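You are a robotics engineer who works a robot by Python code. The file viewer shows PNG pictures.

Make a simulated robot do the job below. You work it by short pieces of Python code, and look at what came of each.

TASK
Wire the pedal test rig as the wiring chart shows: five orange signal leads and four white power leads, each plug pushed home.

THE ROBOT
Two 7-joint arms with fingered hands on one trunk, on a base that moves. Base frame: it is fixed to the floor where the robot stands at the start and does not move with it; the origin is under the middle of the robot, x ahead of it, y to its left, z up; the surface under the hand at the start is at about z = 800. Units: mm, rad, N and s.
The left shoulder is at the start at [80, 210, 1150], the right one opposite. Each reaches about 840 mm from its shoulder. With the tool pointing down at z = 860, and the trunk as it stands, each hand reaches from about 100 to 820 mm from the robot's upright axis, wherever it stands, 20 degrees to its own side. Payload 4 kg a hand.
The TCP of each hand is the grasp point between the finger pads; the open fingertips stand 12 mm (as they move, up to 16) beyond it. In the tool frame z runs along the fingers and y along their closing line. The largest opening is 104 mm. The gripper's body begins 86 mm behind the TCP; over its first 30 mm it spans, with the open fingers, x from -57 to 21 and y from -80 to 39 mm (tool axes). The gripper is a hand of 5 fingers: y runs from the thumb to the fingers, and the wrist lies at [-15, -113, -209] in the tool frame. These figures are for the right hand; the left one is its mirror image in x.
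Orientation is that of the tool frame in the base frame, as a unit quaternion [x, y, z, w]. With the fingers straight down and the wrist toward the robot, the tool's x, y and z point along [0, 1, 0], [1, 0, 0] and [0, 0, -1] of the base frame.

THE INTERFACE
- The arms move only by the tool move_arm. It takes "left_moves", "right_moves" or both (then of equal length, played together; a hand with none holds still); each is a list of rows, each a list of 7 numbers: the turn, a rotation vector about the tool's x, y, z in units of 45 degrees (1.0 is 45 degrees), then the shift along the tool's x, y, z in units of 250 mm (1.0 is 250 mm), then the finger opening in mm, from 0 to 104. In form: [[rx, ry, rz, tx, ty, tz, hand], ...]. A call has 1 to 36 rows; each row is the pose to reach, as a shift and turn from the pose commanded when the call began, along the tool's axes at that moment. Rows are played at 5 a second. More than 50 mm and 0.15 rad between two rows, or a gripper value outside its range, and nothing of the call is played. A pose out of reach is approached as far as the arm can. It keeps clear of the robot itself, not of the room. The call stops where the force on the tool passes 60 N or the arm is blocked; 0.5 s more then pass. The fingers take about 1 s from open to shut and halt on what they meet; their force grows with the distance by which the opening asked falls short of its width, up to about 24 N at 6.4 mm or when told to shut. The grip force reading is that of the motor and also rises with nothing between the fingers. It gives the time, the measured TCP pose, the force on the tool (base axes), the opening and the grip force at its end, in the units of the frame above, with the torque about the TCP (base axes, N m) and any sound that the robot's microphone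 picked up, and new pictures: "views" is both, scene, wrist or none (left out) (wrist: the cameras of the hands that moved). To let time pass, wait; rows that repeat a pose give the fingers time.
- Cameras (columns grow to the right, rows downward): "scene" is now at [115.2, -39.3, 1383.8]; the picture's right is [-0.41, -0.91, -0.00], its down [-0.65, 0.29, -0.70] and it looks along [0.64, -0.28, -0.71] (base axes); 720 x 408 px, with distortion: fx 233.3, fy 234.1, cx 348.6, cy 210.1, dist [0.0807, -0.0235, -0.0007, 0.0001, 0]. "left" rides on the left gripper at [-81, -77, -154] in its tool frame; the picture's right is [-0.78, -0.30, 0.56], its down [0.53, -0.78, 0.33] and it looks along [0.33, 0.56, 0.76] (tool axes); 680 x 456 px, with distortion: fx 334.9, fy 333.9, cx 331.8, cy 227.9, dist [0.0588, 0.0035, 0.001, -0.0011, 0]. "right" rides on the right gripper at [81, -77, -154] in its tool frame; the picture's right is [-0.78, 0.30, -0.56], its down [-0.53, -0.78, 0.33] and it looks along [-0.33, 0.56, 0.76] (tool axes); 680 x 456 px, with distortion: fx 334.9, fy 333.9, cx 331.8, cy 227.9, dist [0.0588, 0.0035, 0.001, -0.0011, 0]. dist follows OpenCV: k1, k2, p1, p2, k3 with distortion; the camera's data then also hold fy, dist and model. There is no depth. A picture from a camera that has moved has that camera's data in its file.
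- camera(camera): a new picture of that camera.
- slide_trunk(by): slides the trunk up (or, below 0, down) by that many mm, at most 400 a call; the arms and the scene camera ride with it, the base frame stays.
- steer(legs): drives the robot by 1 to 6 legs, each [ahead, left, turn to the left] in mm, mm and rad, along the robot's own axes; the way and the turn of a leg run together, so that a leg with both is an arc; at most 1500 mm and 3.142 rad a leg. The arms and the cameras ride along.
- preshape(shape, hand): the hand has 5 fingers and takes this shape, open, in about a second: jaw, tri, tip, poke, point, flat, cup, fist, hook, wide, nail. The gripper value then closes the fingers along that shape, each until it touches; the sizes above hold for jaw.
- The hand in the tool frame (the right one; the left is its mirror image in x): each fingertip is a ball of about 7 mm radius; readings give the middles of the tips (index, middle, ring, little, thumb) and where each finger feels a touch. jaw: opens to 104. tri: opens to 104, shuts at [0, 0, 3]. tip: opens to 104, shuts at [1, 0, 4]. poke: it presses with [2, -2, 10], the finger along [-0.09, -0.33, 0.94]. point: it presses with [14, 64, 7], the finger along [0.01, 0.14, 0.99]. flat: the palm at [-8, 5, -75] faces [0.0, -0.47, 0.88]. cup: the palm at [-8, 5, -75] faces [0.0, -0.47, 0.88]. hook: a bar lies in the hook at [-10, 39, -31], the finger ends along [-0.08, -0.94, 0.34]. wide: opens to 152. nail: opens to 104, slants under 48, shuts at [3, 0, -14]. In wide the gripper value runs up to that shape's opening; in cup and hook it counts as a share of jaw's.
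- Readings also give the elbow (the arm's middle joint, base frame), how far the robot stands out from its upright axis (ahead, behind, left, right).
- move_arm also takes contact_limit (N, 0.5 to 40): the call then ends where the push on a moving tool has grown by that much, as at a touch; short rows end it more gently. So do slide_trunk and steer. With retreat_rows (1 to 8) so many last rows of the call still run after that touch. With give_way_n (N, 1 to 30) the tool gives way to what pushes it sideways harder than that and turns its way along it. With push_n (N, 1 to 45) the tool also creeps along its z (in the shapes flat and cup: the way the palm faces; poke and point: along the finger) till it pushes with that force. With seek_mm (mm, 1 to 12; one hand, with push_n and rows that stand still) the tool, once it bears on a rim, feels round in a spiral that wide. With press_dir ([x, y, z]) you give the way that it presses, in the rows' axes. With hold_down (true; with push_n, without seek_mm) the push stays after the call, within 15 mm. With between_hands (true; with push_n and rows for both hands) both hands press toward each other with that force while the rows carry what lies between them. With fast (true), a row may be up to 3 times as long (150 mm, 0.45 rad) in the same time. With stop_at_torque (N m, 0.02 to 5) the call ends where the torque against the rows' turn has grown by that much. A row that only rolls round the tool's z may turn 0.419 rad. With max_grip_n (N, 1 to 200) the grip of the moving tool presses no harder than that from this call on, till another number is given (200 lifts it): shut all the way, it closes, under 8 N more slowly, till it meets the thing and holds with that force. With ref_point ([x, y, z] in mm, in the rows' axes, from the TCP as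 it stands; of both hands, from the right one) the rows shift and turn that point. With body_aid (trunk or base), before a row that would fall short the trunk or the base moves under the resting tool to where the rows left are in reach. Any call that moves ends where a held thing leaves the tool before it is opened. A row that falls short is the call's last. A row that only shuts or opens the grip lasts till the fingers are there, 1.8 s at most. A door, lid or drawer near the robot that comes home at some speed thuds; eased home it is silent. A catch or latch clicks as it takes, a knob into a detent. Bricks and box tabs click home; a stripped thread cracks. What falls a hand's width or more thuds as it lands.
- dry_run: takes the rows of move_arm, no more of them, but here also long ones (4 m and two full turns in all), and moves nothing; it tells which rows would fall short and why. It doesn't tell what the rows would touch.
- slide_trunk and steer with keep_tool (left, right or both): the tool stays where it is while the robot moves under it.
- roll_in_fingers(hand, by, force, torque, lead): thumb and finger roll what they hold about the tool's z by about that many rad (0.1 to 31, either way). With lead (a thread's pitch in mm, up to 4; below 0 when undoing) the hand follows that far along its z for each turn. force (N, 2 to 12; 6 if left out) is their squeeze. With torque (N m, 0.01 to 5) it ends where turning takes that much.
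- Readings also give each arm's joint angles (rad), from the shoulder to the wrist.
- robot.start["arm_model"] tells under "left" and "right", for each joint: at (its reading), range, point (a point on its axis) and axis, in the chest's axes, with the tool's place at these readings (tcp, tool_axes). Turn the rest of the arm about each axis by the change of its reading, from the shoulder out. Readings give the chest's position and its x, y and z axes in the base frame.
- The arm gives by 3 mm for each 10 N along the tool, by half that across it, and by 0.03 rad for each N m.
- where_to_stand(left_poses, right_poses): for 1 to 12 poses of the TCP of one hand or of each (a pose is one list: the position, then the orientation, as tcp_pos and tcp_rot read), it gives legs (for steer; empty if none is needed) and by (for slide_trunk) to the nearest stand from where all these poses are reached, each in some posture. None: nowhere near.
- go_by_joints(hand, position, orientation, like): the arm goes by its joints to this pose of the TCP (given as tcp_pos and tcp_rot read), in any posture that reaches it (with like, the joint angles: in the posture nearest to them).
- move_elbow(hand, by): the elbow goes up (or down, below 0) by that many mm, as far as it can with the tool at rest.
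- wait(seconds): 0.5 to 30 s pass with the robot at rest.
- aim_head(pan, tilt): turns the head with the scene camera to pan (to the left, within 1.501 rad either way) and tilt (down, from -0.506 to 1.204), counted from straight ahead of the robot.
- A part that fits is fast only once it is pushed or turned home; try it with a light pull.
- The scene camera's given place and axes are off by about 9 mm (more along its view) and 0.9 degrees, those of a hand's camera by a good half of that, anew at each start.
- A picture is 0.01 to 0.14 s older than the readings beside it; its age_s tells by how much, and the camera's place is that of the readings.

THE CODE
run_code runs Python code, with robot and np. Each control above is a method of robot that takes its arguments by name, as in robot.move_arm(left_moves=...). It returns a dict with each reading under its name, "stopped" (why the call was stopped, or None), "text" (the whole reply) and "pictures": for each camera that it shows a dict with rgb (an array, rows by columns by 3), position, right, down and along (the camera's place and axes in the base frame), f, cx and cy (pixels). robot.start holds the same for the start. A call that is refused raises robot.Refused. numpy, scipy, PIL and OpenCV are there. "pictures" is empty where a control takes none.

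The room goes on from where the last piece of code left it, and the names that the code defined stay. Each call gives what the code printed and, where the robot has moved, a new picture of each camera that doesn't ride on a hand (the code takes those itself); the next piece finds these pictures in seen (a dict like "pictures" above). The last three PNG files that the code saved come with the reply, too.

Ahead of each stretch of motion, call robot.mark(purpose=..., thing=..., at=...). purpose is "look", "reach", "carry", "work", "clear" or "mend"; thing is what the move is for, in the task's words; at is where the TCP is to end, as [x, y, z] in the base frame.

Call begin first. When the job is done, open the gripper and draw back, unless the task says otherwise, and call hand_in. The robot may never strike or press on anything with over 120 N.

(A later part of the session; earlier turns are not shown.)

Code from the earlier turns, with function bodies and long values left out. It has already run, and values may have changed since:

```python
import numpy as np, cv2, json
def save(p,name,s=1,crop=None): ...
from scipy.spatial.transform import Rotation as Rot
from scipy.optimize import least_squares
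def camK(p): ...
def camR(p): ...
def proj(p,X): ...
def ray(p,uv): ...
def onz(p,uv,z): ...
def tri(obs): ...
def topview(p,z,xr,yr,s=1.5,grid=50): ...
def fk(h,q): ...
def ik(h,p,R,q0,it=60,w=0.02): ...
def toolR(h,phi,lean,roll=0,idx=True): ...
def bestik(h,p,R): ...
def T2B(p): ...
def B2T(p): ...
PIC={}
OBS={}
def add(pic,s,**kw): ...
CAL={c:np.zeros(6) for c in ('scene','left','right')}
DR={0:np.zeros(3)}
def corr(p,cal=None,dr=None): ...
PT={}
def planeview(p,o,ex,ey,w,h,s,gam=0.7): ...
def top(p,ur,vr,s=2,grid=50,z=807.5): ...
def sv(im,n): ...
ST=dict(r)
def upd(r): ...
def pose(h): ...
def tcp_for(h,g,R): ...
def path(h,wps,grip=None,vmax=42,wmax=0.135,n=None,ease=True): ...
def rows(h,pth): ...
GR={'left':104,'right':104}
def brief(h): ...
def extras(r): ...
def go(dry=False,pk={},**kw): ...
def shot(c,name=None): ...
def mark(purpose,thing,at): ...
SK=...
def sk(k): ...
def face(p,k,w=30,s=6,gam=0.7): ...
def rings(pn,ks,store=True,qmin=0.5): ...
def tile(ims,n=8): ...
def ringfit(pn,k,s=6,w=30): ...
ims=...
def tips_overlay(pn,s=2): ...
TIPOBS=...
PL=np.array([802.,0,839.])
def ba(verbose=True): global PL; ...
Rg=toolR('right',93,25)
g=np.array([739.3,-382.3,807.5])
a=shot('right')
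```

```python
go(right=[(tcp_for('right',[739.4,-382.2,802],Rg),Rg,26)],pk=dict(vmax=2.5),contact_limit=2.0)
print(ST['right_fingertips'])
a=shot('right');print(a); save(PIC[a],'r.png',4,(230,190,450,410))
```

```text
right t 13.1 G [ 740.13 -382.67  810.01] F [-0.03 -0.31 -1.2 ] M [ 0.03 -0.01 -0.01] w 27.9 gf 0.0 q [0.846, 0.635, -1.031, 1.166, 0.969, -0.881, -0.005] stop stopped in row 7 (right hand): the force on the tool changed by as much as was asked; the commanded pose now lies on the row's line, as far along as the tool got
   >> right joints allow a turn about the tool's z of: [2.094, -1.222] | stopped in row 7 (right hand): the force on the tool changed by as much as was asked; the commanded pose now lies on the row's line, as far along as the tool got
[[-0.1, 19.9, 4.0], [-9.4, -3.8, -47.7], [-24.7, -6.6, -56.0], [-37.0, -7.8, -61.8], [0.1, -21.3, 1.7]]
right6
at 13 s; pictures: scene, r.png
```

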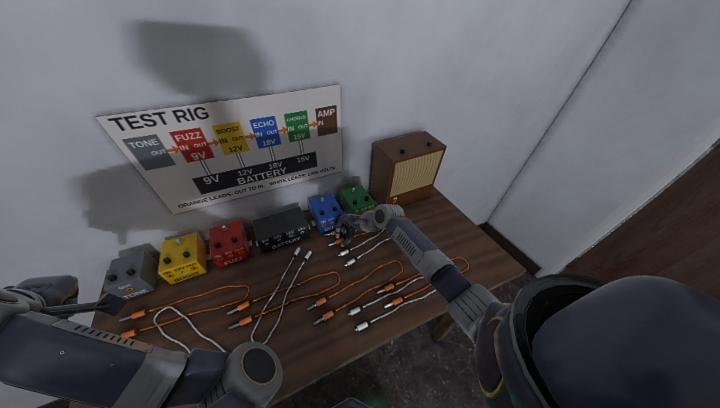

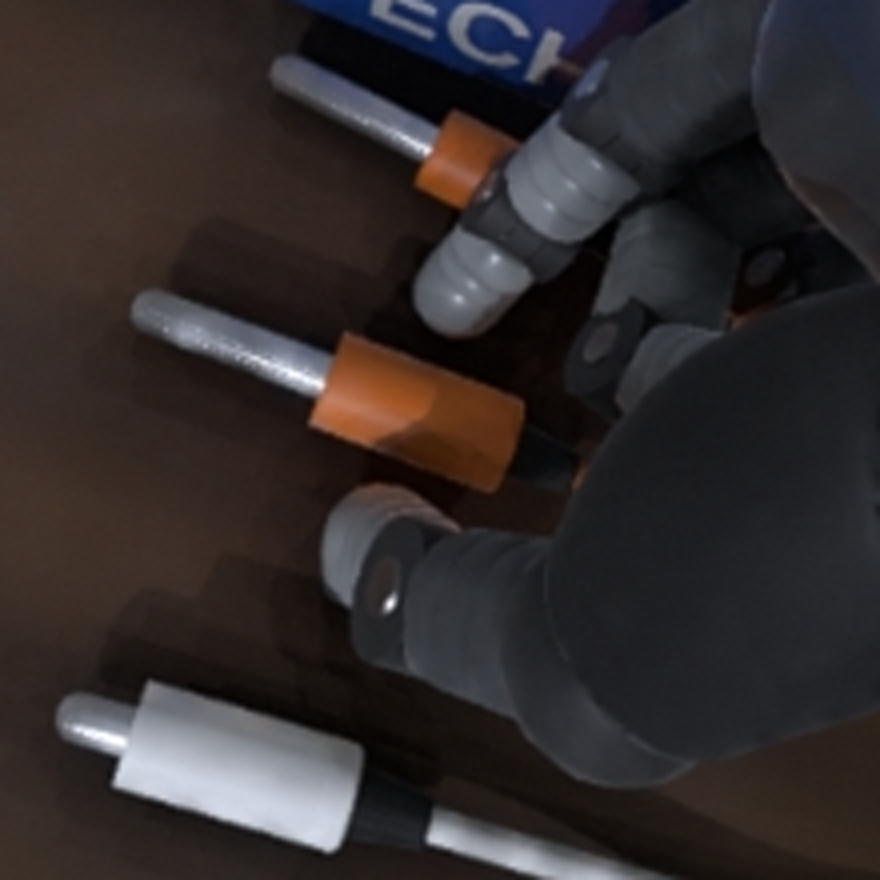

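```python
GR['right']=26.5
go(right=[(tcp_for('right',[739.4,-382.2,802],Rg),Rg,26.5)],pk=dict(vmax=2),contact_limit=3.5)
print(ST['text'])
a=shot('right');print(a); save(PIC[a],'r.png',4,(230,190,450,410))
```

```text
right t 14.3 G [ 739.88 -382.51  810.11] F [ 0.02 -0.1   0.1 ] M [ 0.   -0.02  0.03] w 29.1 gf 0.0 q [0.845, 0.635, -1.03, 1.166, 0.969, -0.883, -0.005] stop stopped in row 4 (right hand): the force on the tool changed by as much as was asked; the commanded pose now lies on the row's line, as far along as the tool got
   >> right joints allow a turn about the tool's z of: [2.094, -1.222] | stopped in row 4 (right hand): the force on the tool changed by as much as was asked; the commanded pose now lies on the row's line, as far along as the tool got
t: 14.3
left_tcp_pos: [642.3, 45.4, 1030.5]
left_tcp_rot: [0.762, 0.611, 0.169, -0.134]
left_ft_force: [1.0, 0.4, 0.9]
left_moment: [0.02, 0.0, -0.02]
left_gripper_width: 26.8
left_finger_force: 0.1
left_shape: tip
left_fingertips: [[0.1, 20.7, 3.8], [9.3, -4.0, -47.0], [24.5, -7.0, -55.1], [37.2, -8.1, -62.1], [0.2, -22.7, 3.7]]
left_joint angles: [-0.557, 0.789, 1.007, 2.035, -0.585, -1.583, -1.018]
left_elbow: [366.1, -165.3, 1020.6]
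right_tcp_pos: [642.0, -532.3, 813.0]
right_tcp_rot: [0.744, 0.633, 0.163, -0.139]
right_ft_force: [0.0, -0.1, 0.1]
right_moment: [0.0, -0.02, 0.03]
right_gripper_width: 29.1
right_finger_force: 0.0
right_shape: tip
right_fingertips: [[-0.1, 19.9, 4.0], [-9.4, -3.8, -47.7], [-24.7, -6.6, -56.0], [-37.0, -7.8, -61.8], [0.1, -21.3, 1.7]]
right_joint angles: [0.845, 0.635, -1.03, 1.166, 0.969, -0.883, -0.005]
right_elbow: [210.9, -575.8, 991.5]
right joints allow a turn about the tool's z of: [2.094, -1.222]
trunk travel left (down, up): [-615.0, 225.0]
robot x, y, heading: [113.1, -196.1, -0.213]
stands out: [636.0, 270.0, 386.0, 415.0]
chest position: [112.9, -200.2, 1239.4]
chest axes: [[0.9779, -0.2089, -0.0026], [0.2089, 0.9779, 0.0006], [0.0024, -0.0011, 1.0]]
head pan, tilt: [-0.421, 0.794]
stopped in row 4 (right hand): the force on the tool changed by as much as was asked; the commanded pose now lies on the row's line, as far along as the tool got
right7
at 14 s; pictures: scene, r.png
```

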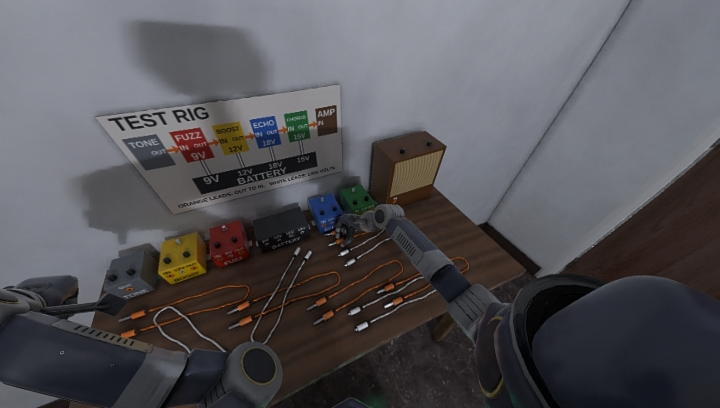

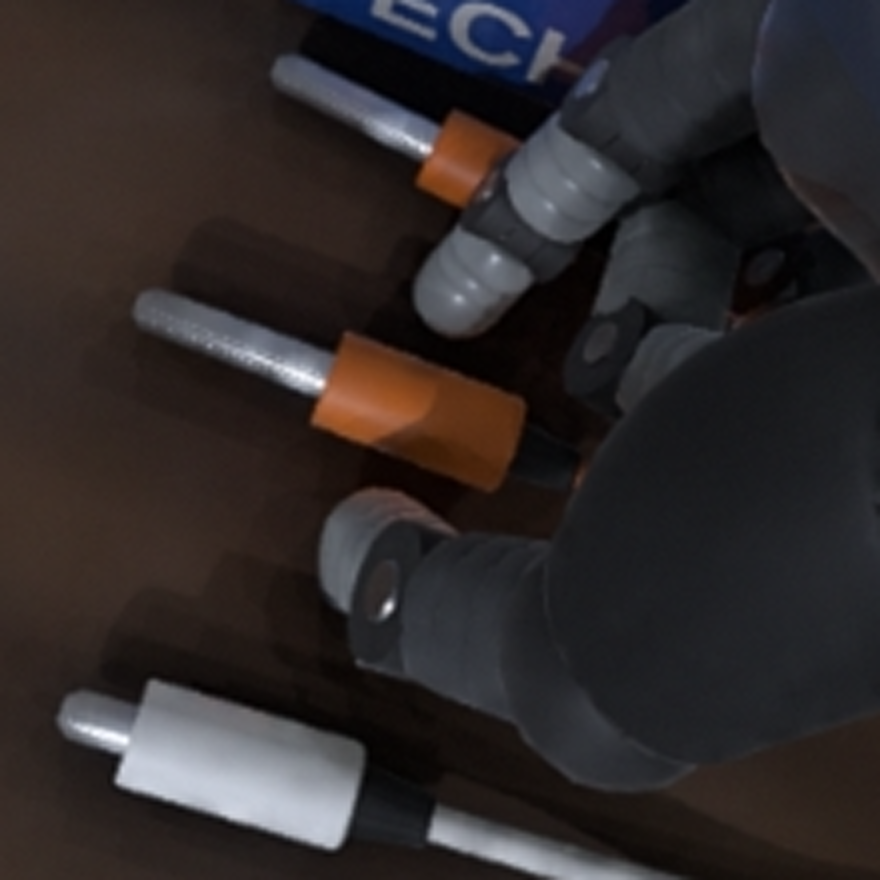

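```python
def grip(h,w,n=1,**kw):
    r=upd(robot.move_arm(**{h+'_moves':[[0,0,0,0,0,0,w]]*n},**kw)); GR[h]=w; brief(h); extras(r); print('   tips',np.array(ST[h+'_fingertips'])[[0,4]].tolist()); return r
grip('right',0)
a=shot('right');print(a); save(PIC[a],'r.png',4,(230,190,450,410))
```

```text
right t 16.0 G [ 740.36 -381.38  809.81] F [ 1.29 -0.74  0.3 ] M [-0.02 -0.01  0.01] w 8.2 gf 23.6 q [0.846, 0.635, -1.03, 1.168, 0.969, -0.883, -0.005] stop None
   >> left_mean force: [0.12, -0.08, 0.02] | right_mean force: [0.07, 0.16, 0.29] | right_touch: [[1.5, 5.2, 4.1], -, -, -, [-0.1, -7.1, 4.2]] | right joints allow a turn about the tool's z of: [2.094, -1.222]
   tips [[1.0, 9.0, 2.3], [0.4, -11.2, 2.2]]
right8
at 16 s; pictures: scene, r.png
```

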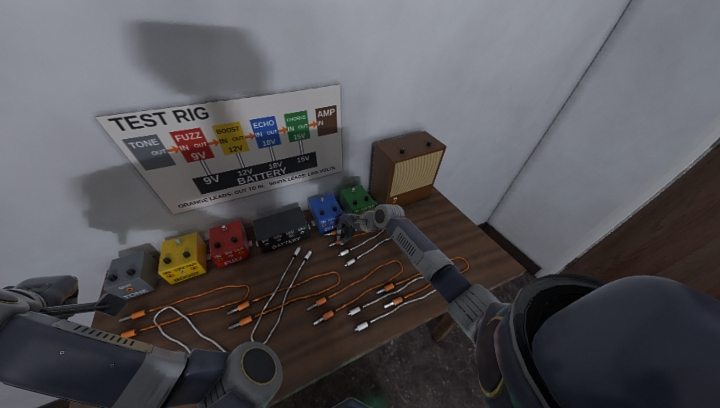

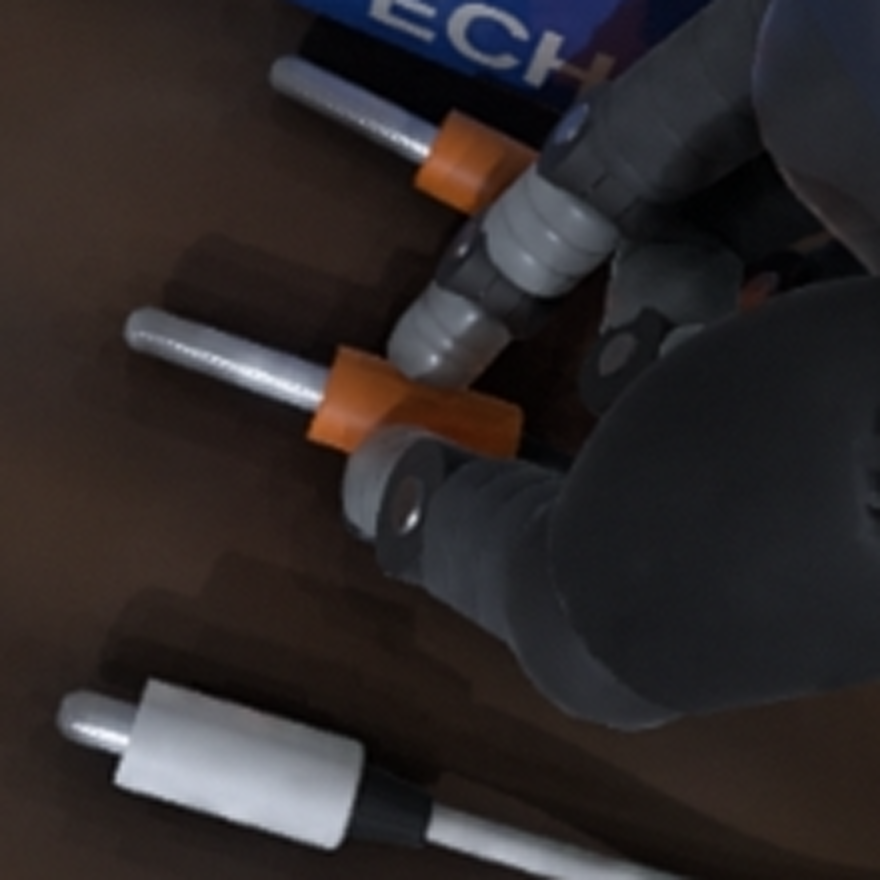

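```python
p0,R0=pose('right')
mark("carry","orange signal lead, first plug to Chorus OUT",[760,-538,842])
go(right=[(p0+[-4,0,30],R0,0)],pk=dict(vmax=8))
print(np.array(ST['right_fingertips'])[[0,4]])
a=shot('right');print(a); save(PIC[a],'r.png',4,(230,190,450,410))
```

```text
right t 17.6 G [ 736.85 -382.65  841.51] F [ 0.29  0.06 -0.7 ] M [ 0.01  0.02 -0.03] w 8.1 gf 24.4 q [0.873, 0.646, -1.021, 1.262, 0.935, -0.962, 0.061] stop None
   >> right_touch: [[0.6, 5.5, 3.4], -, -, -, [0.8, -7.0, 3.3]] | right joints allow a turn about the tool's z of: [2.269, -1.222]
[[  1.    9.    2.3]
 [  0.4 -11.2   2.2]]
right9
at 18 s; pictures: scene, r.png
```

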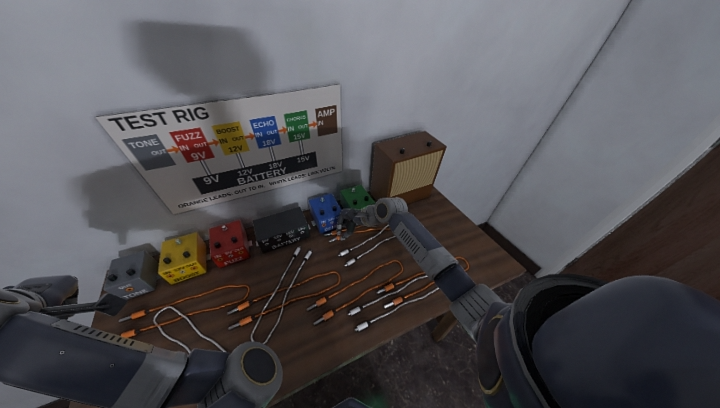

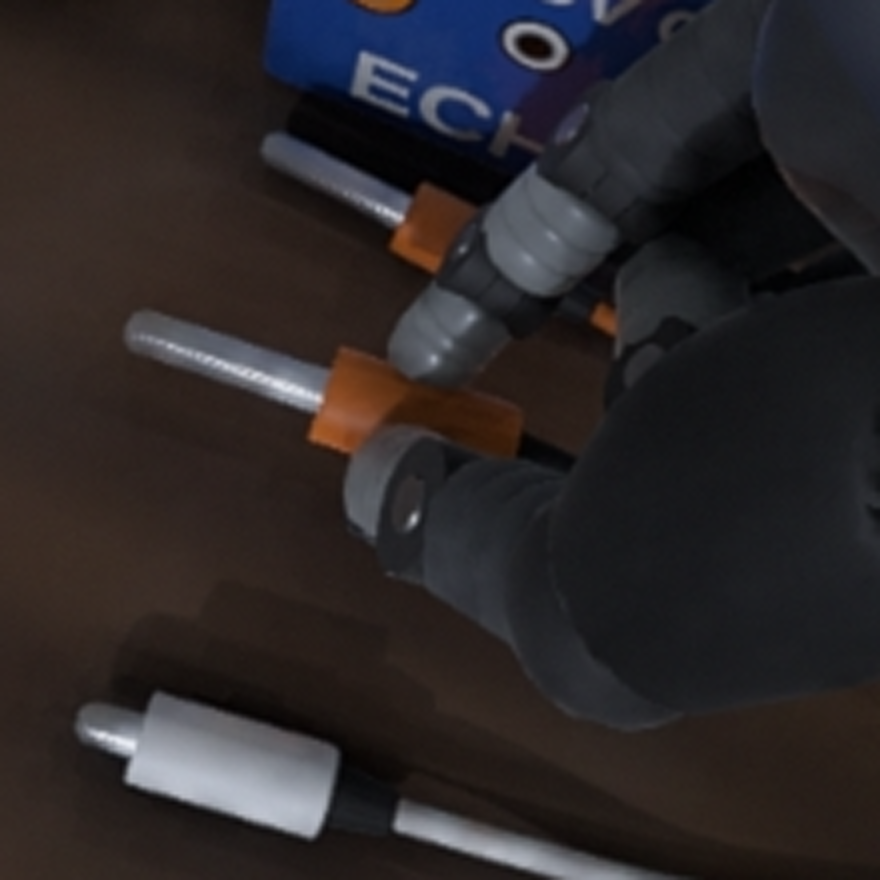

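```python
from scipy.optimize import minimize
from scipy.ndimage import map_coordinates
DIM={'o':dict(rp=3.2,lp=30.,rb=7.5,lb=29.),'w':dict(rp=3.3,lp=10.,rb=6.7,lb=29.)}
def dirv(phi,pit=0):
    phi=np.radians(phi);pit=np.radians(pit); return np.array([np.cos(phi)*np.cos(pit),np.sin(phi)*np.cos(pit),np.sin(pit)])
def outline(C,F,d,D,held=False):
    """F: centre of the body's front face, d: pin direction; returns points and points just outside"""
    pts=[];out=[]
    def side(A,r):
        v=A-C; vp=v-d*(v@d); L=np.linalg.norm(vp); n=np.cross(d,vp)/L
        for s in(1,-1):
            m=s*n*np.sqrt(1-(r/L)**2)-vp/L*(r/L); pts.append(A+r*m); out.append(A+(r+1)*m)
    for t in np.arange(2.5,D['lp']-D['rp'],1.5): side(F+d*t,D['rp'])
    for t in np.arange(1.5,5.1 if held else D['lb']-1,1.2): side(F-d*t,D['rb'])
    T=F+d*(D['lp']-D['rp']); v=(T-C)/np.linalg.norm(T-C); n=np.cross(d,v);n/=np.linalg.norm(n); e=np.cross(v,n); e*=np.sign(e@d)
    for a in np.linspace(-1.2,1.2,7):
        m=e*np.cos(a)+n*np.sin(a); pts.append(T+D['rp']*m); out.append(T+(D['rp']+1)*m)
    for A,sg in ([(F,1)] if held else [(F,1),(F-d*D['lb'],-1)]):
        v=A-C; vp=v-d*(v@d); vp/=np.linalg.norm(vp); n=np.cross(d,vp)
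        k=1 if sg*(v@d)<0 else -1     # end face in sight: its far rim is the outline
        for a in (-1.1,-0.9,-0.7,0.7,0.9,1.1):
            q=A+D['rb']*(k*vp*np.cos(a)+n*np.sin(a)); pts.append(q); out.append(q+sg*d)
    return np.array(pts),np.array(out)
def grads(pn,sig=0.7):
    p=PIC[pn]
    if ('g',sig) not in p:
        I=(p['rgb']/255.).astype(np.float32)**0.7; I=cv2.GaussianBlur(I,(0,0),sig)
        p[('g',sig)]=(cv2.Sobel(I,cv2.CV_32F,1,0,ksize=1),cv2.Sobel(I,cv2.CV_32F,0,1,ksize=1))
    return p[('g',sig)]
def escore(pn,c,F,d,D,held,sig=0.7):
    a,b=outline(B2T(c['position']),F,d,D,held); uv=proj(c,T2B(np.r_[a,b])); A=uv[:len(a)]; N=uv[len(a):]-A; N/=np.linalg.norm(N,axis=1,keepdims=True)+1e-9
    gx,gy=grads(pn,sig); s=0
    for ch in range(3):
        s=s+(map_coordinates(gx[...,ch],[A[:,1],A[:,0]],order=1)*N[:,0]+map_coordinates(gy[...,ch],[A[:,1],A[:,0]],order=1)*N[:,1])**2
    return float(np.mean((s+1e-6)**0.3))
def drawplug(pn,F,d,kind,held=False,s=5,half=(75,55),extra=()):
    c=corr(PIC[pn]); a,_=outline(B2T(c['position']),F,d,DIM[kind],held); uv=proj(c,T2B(a)); m=np.round(proj(c,T2B(F))).astype(int)
    x0=int(np.clip(m[0]-half[0],0,c['rgb'].shape[1]-2*half[0]));y0=int(np.clip(m[1]-half[1],0,c['rgb'].shape[0]-2*half[1]))
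    im=cv2.resize(np.ascontiguousarray(c['rgb'][y0:y0+2*half[1],x0:x0+2*half[0]]),None,fx=s,fy=s,interpolation=cv2.INTER_CUBIC); im=(255*(im/255.)**0.7).astype(np.uint8)
    for q in uv: cv2.circle(im,(int(round((q[0]-x0+.5)*s-.5)),int(round((q[1]-y0+.5)*s-.5))),1,(0,255,0),-1)
    for X in extra:
        q=proj(c,T2B(X)); cv2.drawMarker(im,(int(round((q[0]-x0+.5)*s-.5)),int(round((q[1]-y0+.5)*s-.5))),(255,0,255),0,8,1)
    return im
ZP={'o':806.8,'w':806.0}
def fit_table(pn,kind,g,phi,held=False,z=None,rad=4,aspan=8):
    """g: guess of the body's middle (u,v); returns middle, phi, score"""
    c=corr(PIC[pn]);D=DIM[kind];z=z or ZP[kind]
    def un(x): d=dirv(x[2]); return np.array([x[0],x[1],z])+d*D['lb']/2,d
    f=lambda x,sig:-escore(pn,c,*un(x),D,held,sig)
    st=[np.array([g[0]+a,g[1]+b,phi+e]) for a in np.arange(-rad,rad+.1,2) for b in np.arange(-rad,rad+.1,2) for e in np.arange(-aspan,aspan+.1,4)]
    sc=[f(x,1.2) for x in st]; best=None
    for i in np.argsort(sc)[:4]:
        x=st[i]; r=minimize(f,x,args=(0.7,),method='Nelder-Mead',options=dict(initial_simplex=np.vstack([x,x+np.diag([1,1,2])]),xatol=.03,fatol=1e-5))
        if best is None or r.fun<best.fun: best=r
    x=best.x; return np.array([x[0],x[1],z]),x[2],-best.fun
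# dimensions and height from several views of the same plug
def multi(pns,kind,g,phi):
    D0=DIM[kind]; cs=[corr(PIC[a]) for a in pns]
    def f(x):
        D=dict(rp=x[4],lp=x[5],rb=x[6],lb=x[7]); d=dirv(x[3]); F=x[:3]+d*D['lb']/2
        return -sum(escore(a,c,F,d,D,False) for a,c in zip(pns,cs))
    x=np.r_[g,phi,D0['rp'],D0['lp'],D0['rb'],D0['lb']]
    for _ in range(2): x=minimize(f,x,method='Nelder-Mead',options=dict(initial_simplex=np.vstack([x,x+np.diag([.5,.5,1,1,.3,.5,.3,.5])]),maxfev=1200)).x
    return x
ims=[]
for pn in ['right1','right2','right5','right7']:
    g,ph,s=fit_table(pn,'o',(739,-382),93); print(pn,g,ph,s); ims.append(drawplug(pn,g+dirv(ph)*14.5,dirv(ph),'o',s=3))
    g,ph,s=fit_table(pn,'w',(688,-378.5),97); print('   w',g,ph,s); ims.append(drawplug(pn,g+dirv(ph)*14.5,dirv(ph),'w',s=3))
print(multi(['right2','right5','right7'],'o',[739,-382,806.8],93)); print(multi(['right2','right5','right7','right9'],'w',[688,-378.5,806],97))
g,ph,s=fit_table('right8','o',(738.5,-382),95,held=True); print(g,ph,s); ims.append(drawplug('right8',g+dirv(ph)*14.5,dirv(ph),'o',True,s=3))
sv(tile(ims,3),'a.png')
```

```text
right1 [ 738.76 -382.94  806.8 ] 93.07911726947401 0.5612825082464711
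   w [ 687.6  -378.41  806.  ] 96.71601757860508 0.6706759713387795
right2 [ 739.51 -382.62  806.8 ] 92.3732959336786 0.5425811600069056
   w [ 688.69 -378.49  806.  ] 96.38563288958522 0.5825920618312835
right5 [ 739.56 -382.72  806.8 ] 92.42503892615895 0.47040906329182086
   w [ 689.85 -378.52  806.  ] 96.97856289321052 0.4316886134040141
right7 [ 741.72 -382.87  806.8 ] 92.29831375669445 0.476653095235247
   w [ 691.72 -378.65  806.  ] 97.05421283065462 0.4364754612572456
[ 740.33 -382.2   804.78   92.43    3.09   29.59    7.17   27.97]
[ 690.9  -378.2   795.32   96.31    2.58    9.55    6.38   28.9 ]
[ 740.31 -383.39  806.8 ] 94.51184580265587 0.5834015916440365
at 18 s; pictures: a.png
```

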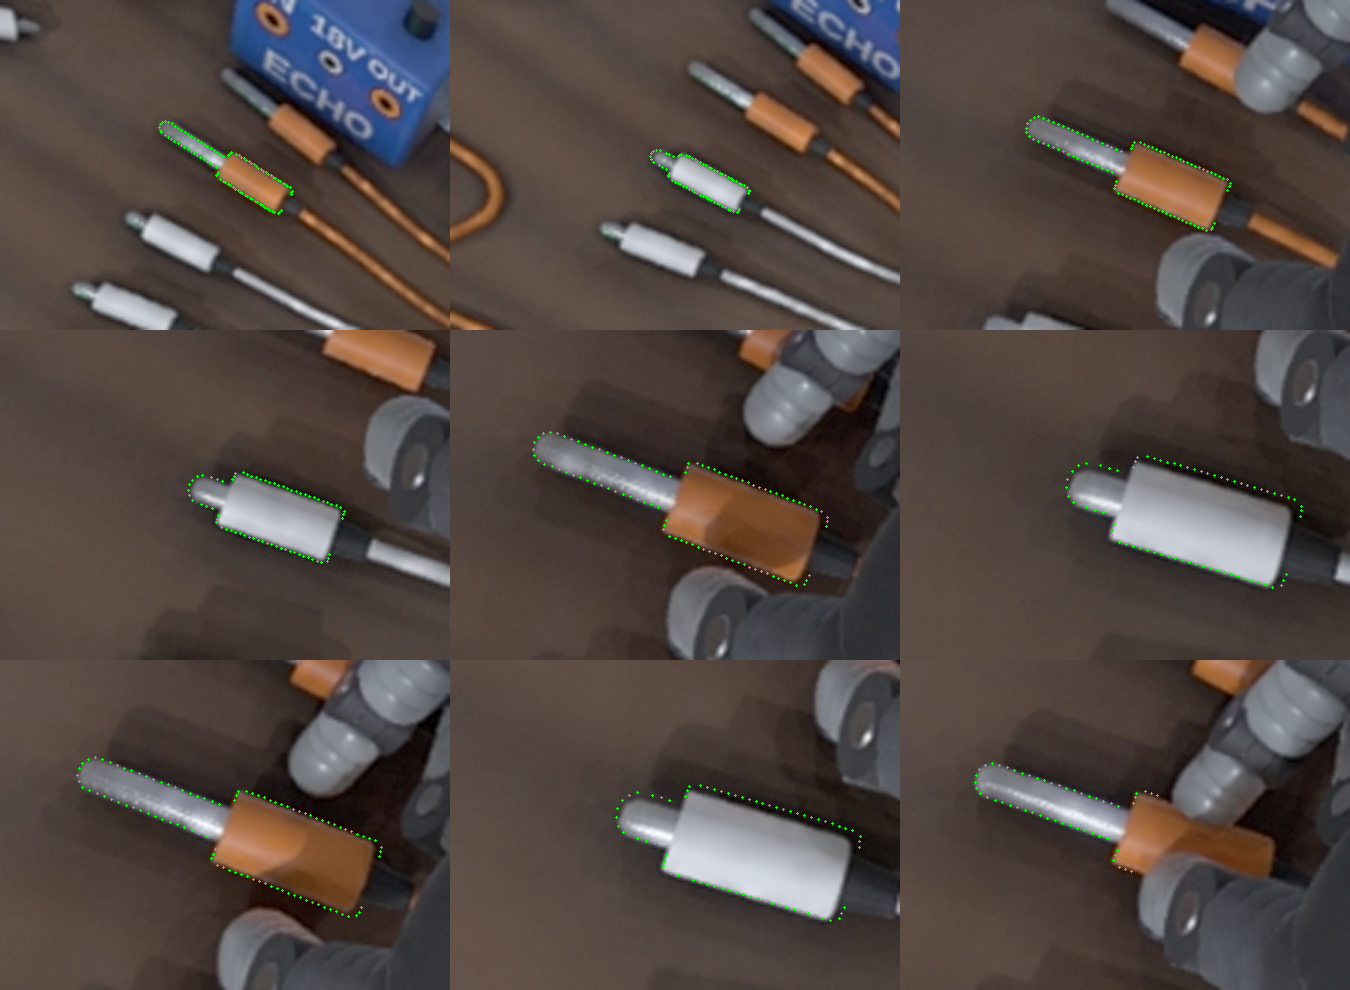

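```python
DIM={'o':dict(rp=3.15,lp=30.,rb=7.1,lb=28.),'w':dict(rp=2.75,lp=9.5,rb=6.1,lb=28.)}
for pn in ['right2','right5','right6','right7','right8','right9']:
    p=PIC[pn]; st=p['st']; R=Rot.from_quat(st['right_tcp_rot']).as_matrix()
    print(pn,'age',p['age_s'],R.T@(p['position']-st['right_tcp_pos']),(R.T@camR(p)[2])*100,(R.T@camR(p)[0])*100, st['right_tcp_pos'],st['right_tcp_rot'])
    out=[]
    for k in ['bat9','bat12','bat15','bat18','echo_in','echo_v']:
        X,q,v=ringfit(pn,k)
        out.append('%s %s'%(k,None if X is None else np.round(proj(corr(p),T2B(X))-proj(corr(p),PT[k]),1)))
    print('    ',out)
    print('    o',fit_table(pn,'o',(781.7,-382.5),86,held=True,rad=2,aspan=4),' w',fit_table(pn,'w',(688,-378.5),97,rad=2,aspan=4))
```

```text
right2 age 0.073 [  79.94  -77.1  -152.47] [-33.41  55.52  76.16] [-77.6   29.67 -55.67] [613.4, -539.1, 903.0] [0.732, 0.646, 0.161, -0.145]
     ['bat9 [0.1 0.1]', 'bat12 [-0.  0.]', 'bat15 [-0.1 -0. ]', 'bat18 [-0.1 -0.1]', 'echo_in [0.1 0. ]', 'echo_v [0.1 0.1]']
    o (array([ 781.77, -383.36,  806.8 ]), np.float64(85.00764883481199), np.float64(0.5609364534939503))  w (array([ 688.62, -378.31,  806.  ]), np.float64(96.42392795748991), np.float64(0.7100434389509289))
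right5 age 0.1 [  79.84  -78.01 -151.88] [-33.37  55.43  76.24] [-77.53  29.87 -55.65] [642.8, -531.8, 821.6] [0.744, 0.632, 0.169, -0.139]
     ['bat9 [1.1 1.3]', 'bat12 [0.6 1.1]', 'bat15 [0.1 0.7]', 'bat18 [-0.1  0.5]', 'echo_in [-0.2  0.2]', 'echo_v [-0.4  0.1]']
    o (array([ 781.44, -382.96,  806.8 ]), np.float64(85.25240930127546), np.float64(0.5485791735571137))  w (array([ 689.07, -377.91,  806.  ]), np.float64(96.74344697566356), np.float64(0.6882348474704063))
right6 age 0.086 [  79.47  -76.22 -153.03] [-33.2   55.62  76.19] [-77.64  29.75 -55.55] [642.2, -532.5, 812.9] [0.745, 0.632, 0.163, -0.138]
     ['bat9 [ 3.  -2.1]', 'bat12 [ 2.5 -2.3]', 'bat15 [ 2.  -2.5]', 'bat18 [ 1.8 -2.7]', 'echo_in [ 1.8 -2.8]', 'echo_v [ 1.7 -2.8]']
    o (array([ 783.81, -383.24,  806.8 ]), np.float64(85.05929094755396), np.float64(0.574442731485333))  w (array([ 690.85, -378.22,  806.  ]), np.float64(96.47039556368567), np.float64(0.7262796603335673))
right7 age 0.1 [  79.87  -76.24 -152.76] [-33.43  55.69  76.04] [-77.64  29.47 -55.71] [642.0, -532.3, 813.0] [0.744, 0.633, 0.163, -0.139]
     ['bat9 [ 3.2 -2. ]', 'bat12 [ 2.7 -2.2]', 'bat15 [ 2.1 -2.5]', 'bat18 [ 1.9 -2.7]', 'echo_in [ 1.7 -2.9]', 'echo_v [ 1.6 -2.9]']
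    o (array([ 783.86, -383.26,  806.8 ]), np.float64(85.15822234291602), np.float64(0.5881839972902352))  w (array([ 690.95, -378.16,  806.  ]), np.float64(96.64159846813766), np.float64(0.7150012918131686))
right8 age 0.096 [  79.04  -76.47 -154.14] [-33.47  55.54  76.12] [-77.66  29.49 -55.67] [642.7, -531.3, 812.7] [0.744, 0.633, 0.164, -0.138]
     ['bat9 [ 3.5 -1.9]', 'bat12 [ 3.  -2.1]', 'bat15 [ 2.4 -2.4]', 'bat18 [ 2.1 -2.6]', 'echo_in [ 1.8 -2.8]', 'echo_v [ 1.7 -2.8]']
    o (array([ 784.17, -383.24,  806.8 ]), np.float64(85.42924475913921), np.float64(0.5675612244587347))  w (array([ 691.02, -378.21,  806.  ]), np.float64(96.65595424330533), np.float64(0.7110793324929948))
right9 age 0.076 [  78.59  -77.97 -152.04] [-33.41  55.58  76.13] [-77.63  29.58 -55.66] [639.0, -531.8, 844.4] [0.744, 0.633, 0.164, -0.138]
     ['bat9 [ 1.6 -0.6]', 'bat12 [ 1.4 -0.7]', 'bat15 [ 1.2 -0.9]', 'bat18 [ 1.2 -1. ]', 'echo_in [ 1.4 -1.1]', 'echo_v [ 1.4 -1.2]']
    o (array([ 782.92, -383.54,  806.8 ]), np.float64(84.95634165534003), np.float64(0.5641936932297903))  w (array([ 689.9, -378.7,  806. ]), np.float64(96.59380835038694), np.float64(0.6863219076070872))
at 18 s; pictures: none, as the robot has not moved
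```

```python
def mount(h):
    Rs=[];ts=[]
    for k,p in PIC.items():
        if p['cam']==h and 'st' in p:
            st=p['st'];R=Rot.from_quat(st[h+'_tcp_rot']).as_matrix(); c=corr(p)
            Rs.append(R.T@camR(c).T); ts.append(R.T@(c['position']-st[h+'_tcp_pos']))
    return Rot.from_matrix(np.array(Rs)).mean().as_matrix(),np.mean(ts,0)   # camera -> tool
def to_tool(pn,F,d):
    h=PIC[pn]['cam']; c=corr(PIC[pn]); Rm,tm=mount(h); Rc=camR(c)
    return Rm@Rc@(T2B(F)-c['position'])+tm, Rm@Rc@T2B(d)
def from_tool(pn,F,d):
    h=PIC[pn]['cam']; c=corr(PIC[pn]); Rm,tm=mount(h); Rc=camR(c)
    return B2T(Rc.T@Rm.T@(F-tm)+c['position']), B2T(Rc.T@Rm.T@d)
AX=dirv(0.17)
def plugpose(h,Ft,dt,F,roll=0,phi=0.17,pit=0):
    """tool pose that puts the body's front centre at F with the pin along phi"""
    d=dirv(phi,pit); y=np.array([0,1.,0]); y=y-dt*(y@dt); y/=np.linalg.norm(y)
    A=np.array([dt,y,np.cross(dt,y)]).T
    side=np.cross([0,0,1.],d); side/=np.linalg.norm(side)
    yw=-side if dt[0]>0 else side
    yw=Rot.from_rotvec(d*np.radians(roll)).apply(yw)
    R=np.array([d,yw,np.cross(d,yw)]).T@A.T
    return np.array(F,float)-R@Ft,R
g,ph,s=fit_table('right8','o',(740,-383),95,held=True,z=806.3); print(g,ph,s)
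Ft,dt=to_tool('right8',g+dirv(ph)*14,dirv(ph)); print(Ft,dt,Ft-14*dt, mount('right')[1])
S=sk('cho_out')
W=[plugpose('right',Ft,dt,[728,-430,866],-4,55)+(0,),plugpose('right',Ft,dt,S-AX*75+[0,0,8],-10)+(0,)]
go(dry=True,right=W)
go(right=W)
a=shot('right');print(a); save(PIC[a],'r.png',2)
```

```text
[ 740.43 -382.87  806.3 ] 94.4774208413753 0.6015439609201396
[11.13 -0.88 13.38] [ 0.91 -0.03  0.42] [-1.58 -0.49  7.52] [  85.12  -75.64 -151.89]
15 rows; every row is in reach
right fingertips at the last pose, as now bent (base frame): [[583.0, -685.0, 852.0], [554.0, -658.0, 902.0], [538.0, -651.0, 900.0], [525.0, -648.0, 899.0], [587.0, -665.0, 849.0]]
right t 21.0 G [ 714.7  -531.35  852.56] F [0.49 0.11 0.  ] M [-0.01 -0.    0.  ] w 0.0 gf 15.7 q [0.607, 0.45, -0.836, 1.384, -0.553, -1.457, 1.88] stop stopped in row 15 (right hand): the held thing left the tool; the commanded pose is now the measured one
   >> right joints allow a turn about the tool's z of: [1.745, -1.92] | stopped in row 15 (right hand): the held thing left the tool; the commanded pose is now the measured one
right10
at 21 s; pictures: scene, r.png
```

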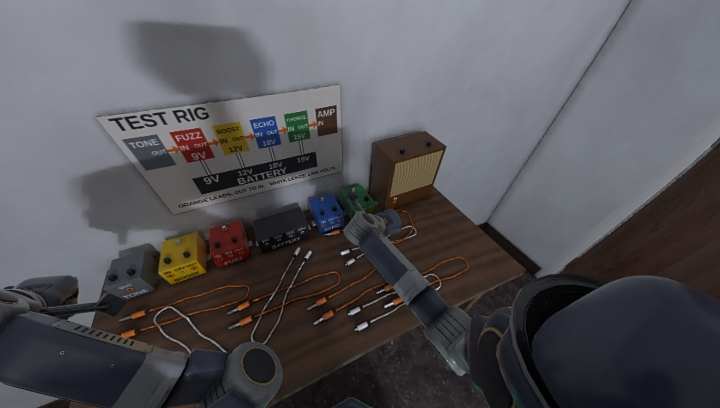

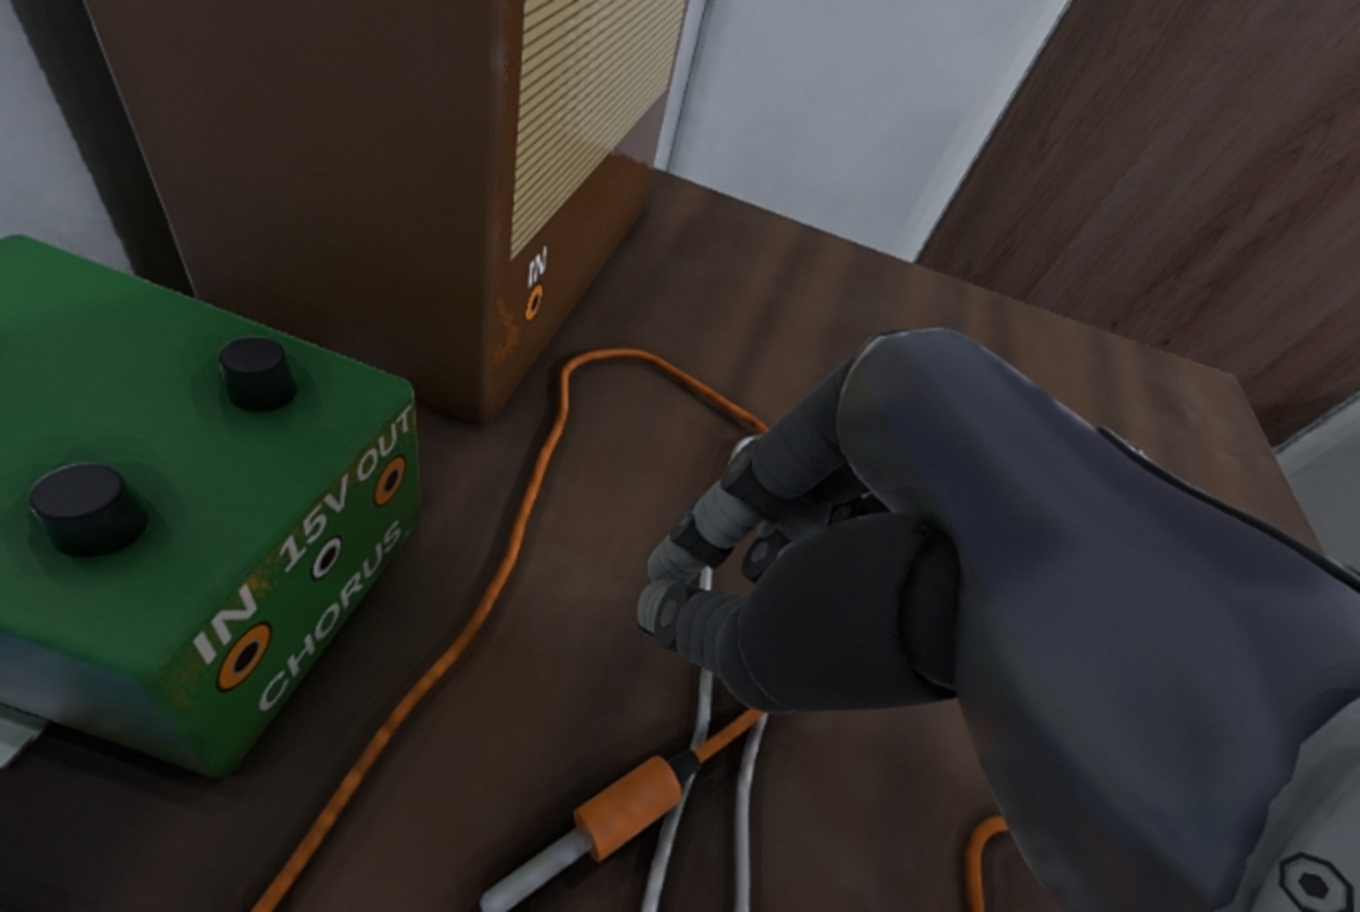

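```python
mark("mend","dropped plug of the orange signal lead",[700,-480,860])
r=upd(robot.preshape(shape='nail',hand='right')); GR['right']=104; print(r['right_fingertips'],r['right_gripper_width']); extras(r)
a=shot('right');print(a); save(PIC[a],'r.png',2)
sv(top(PIC[a],(600,840),(-760,-400),3,20),'a.png')
b=shot('scene'); sv(top(PIC[b],(420,840),(-800,-200),2,50),'b.png')
```

```text
[[0.1, 55.8, 3.0], [-9.0, -3.9, -47.6], [-24.6, -6.3, -56.2], [-36.2, -7.4, -64.1], [-0.1, -53.9, 3.5]] 96.6
right11
at 24 s; pictures: scene, r.png, a.png, b.png
```

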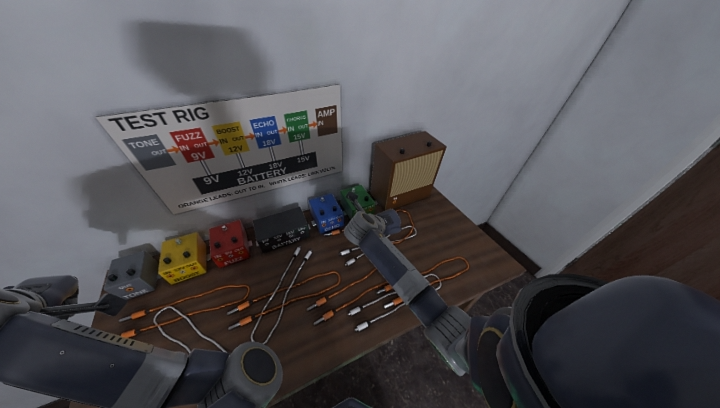

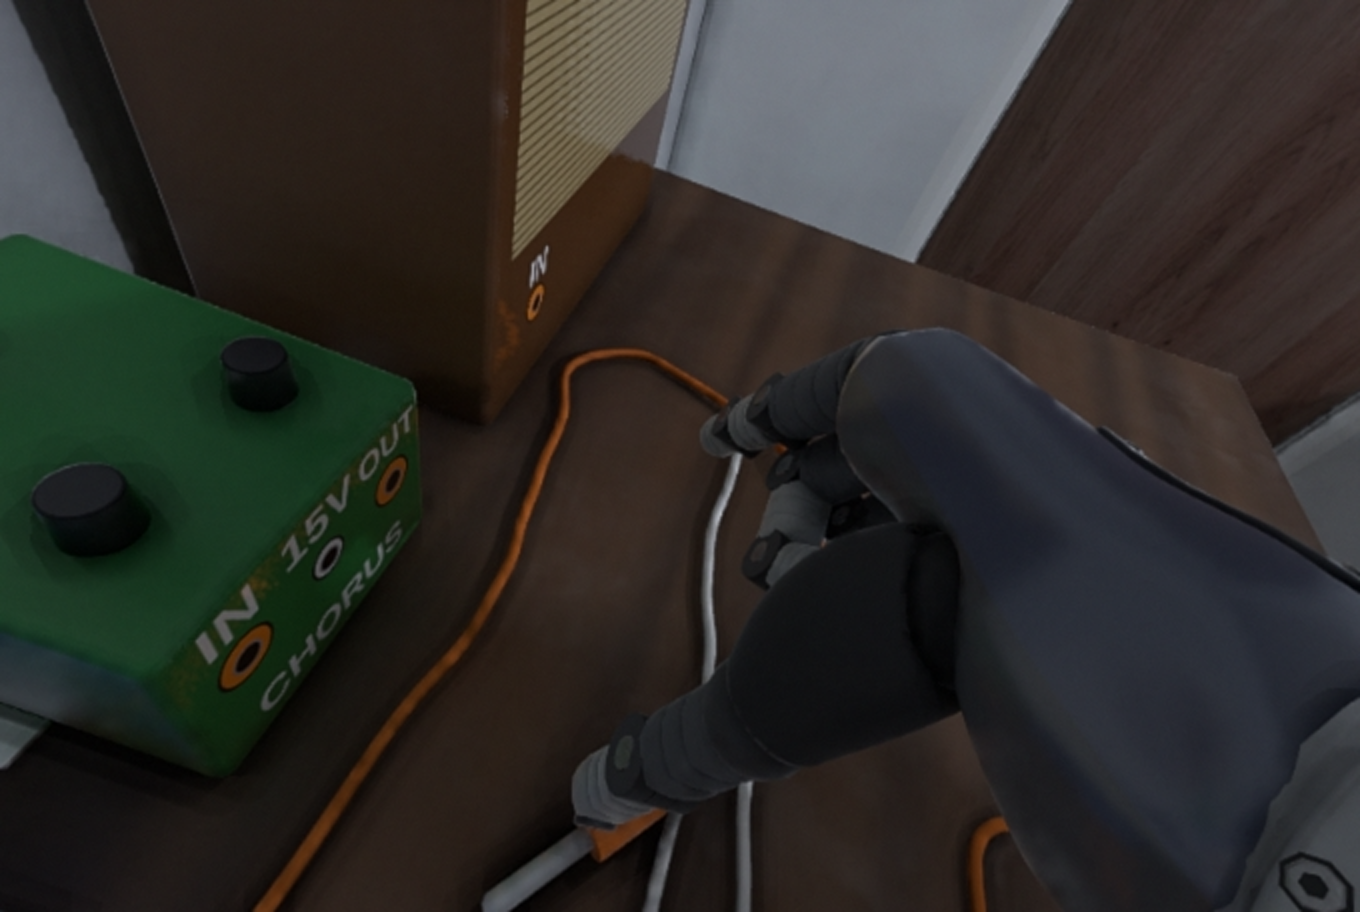

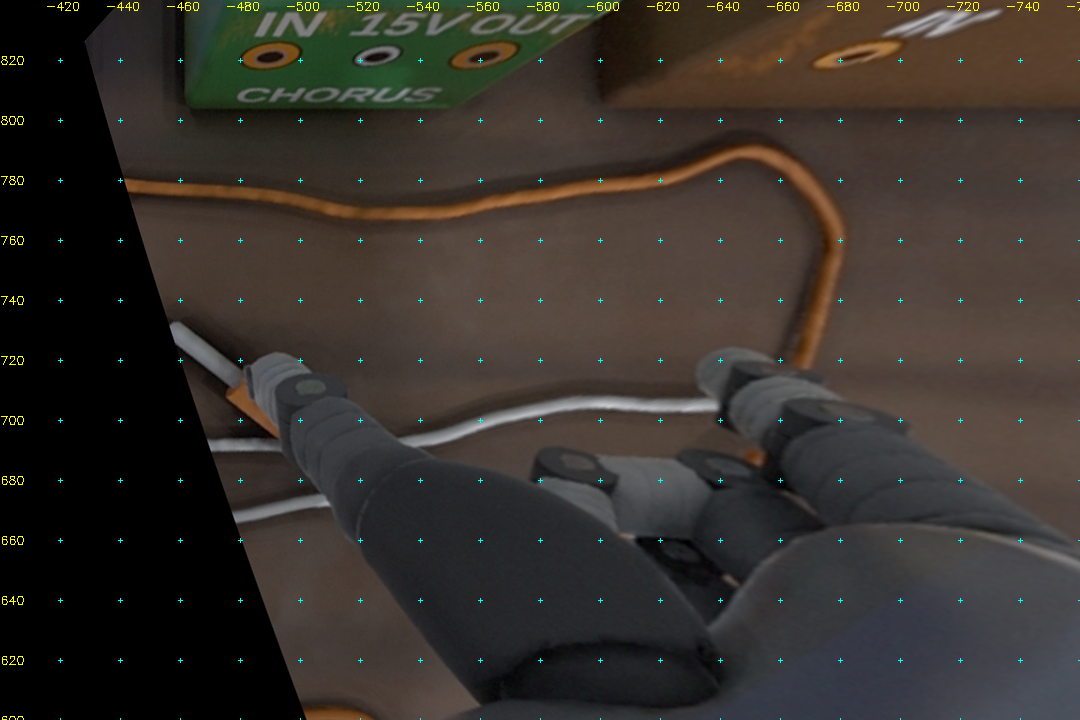

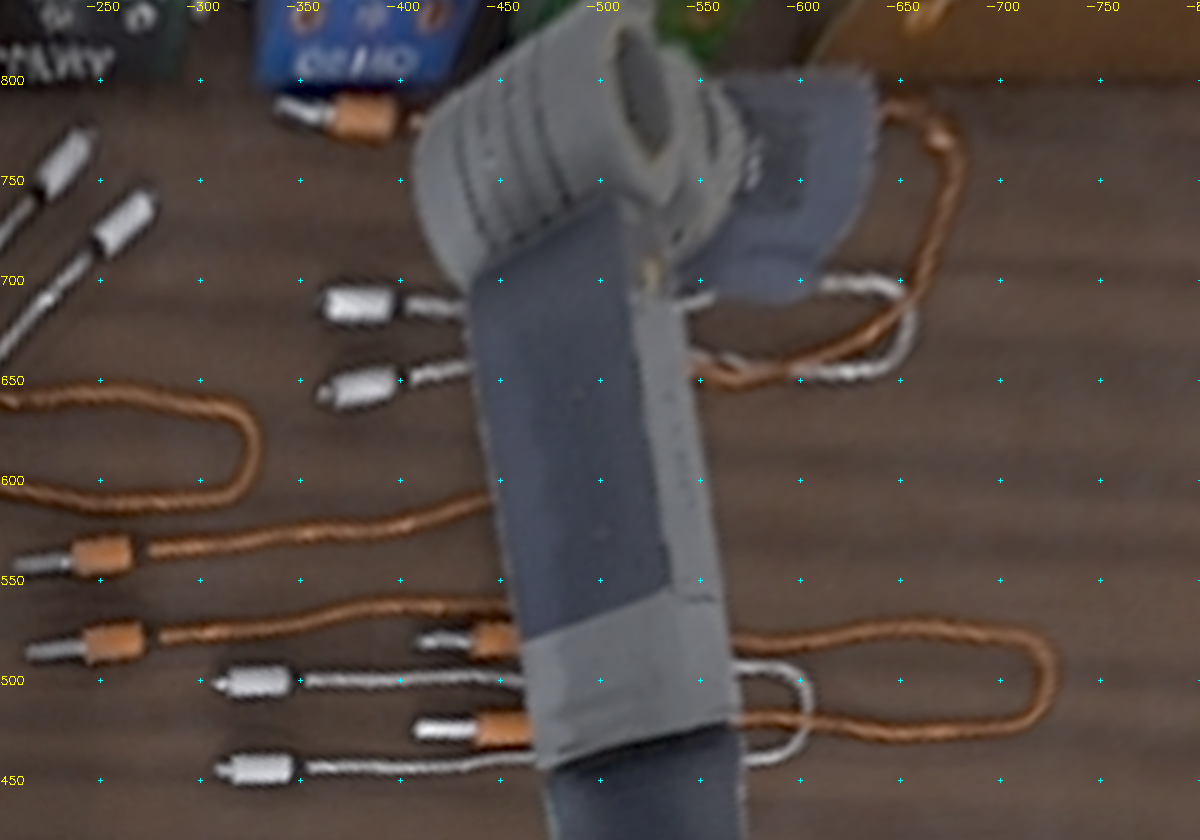

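```python
g,ph,s=fit_table('right10','o',(701,-488),50,rad=6,aspan=12); print(g,ph,s)
sv(np.hstack([drawplug('right10',g+dirv(ph)*14,dirv(ph),'o',s=5),top(PIC['right10'],(640,750),(-560,-440),5,20)]),'a.png')
sv(tile(rings('right10',['cho_in','cho_v','cho_out','amp_in'],False)+rings('right11',['cho_in','cho_v','cho_out','amp_in'],False)),'b.png')
def zoom(pn,box,s,gam=0.55):
    im=cv2.resize(np.ascontiguousarray(PIC[pn]['rgb'][box[1]:box[3],box[0]:box[2]]),None,fx=s,fy=s,interpolation=cv2.INTER_CUBIC); return (255*(im/255.)**gam).astype(np.uint8)
sv(np.hstack([zoom('right11',(275,355,345,425),8),zoom('right11',(335,175,405,245),8),zoom('right10',(300,260,370,330),8)]),'c.png')
```

```text
[ 704.4  -490.84  806.8 ] 51.91804778220562 0.5070213415684712
at 24 s; pictures: a.png, b.png, c.png
```

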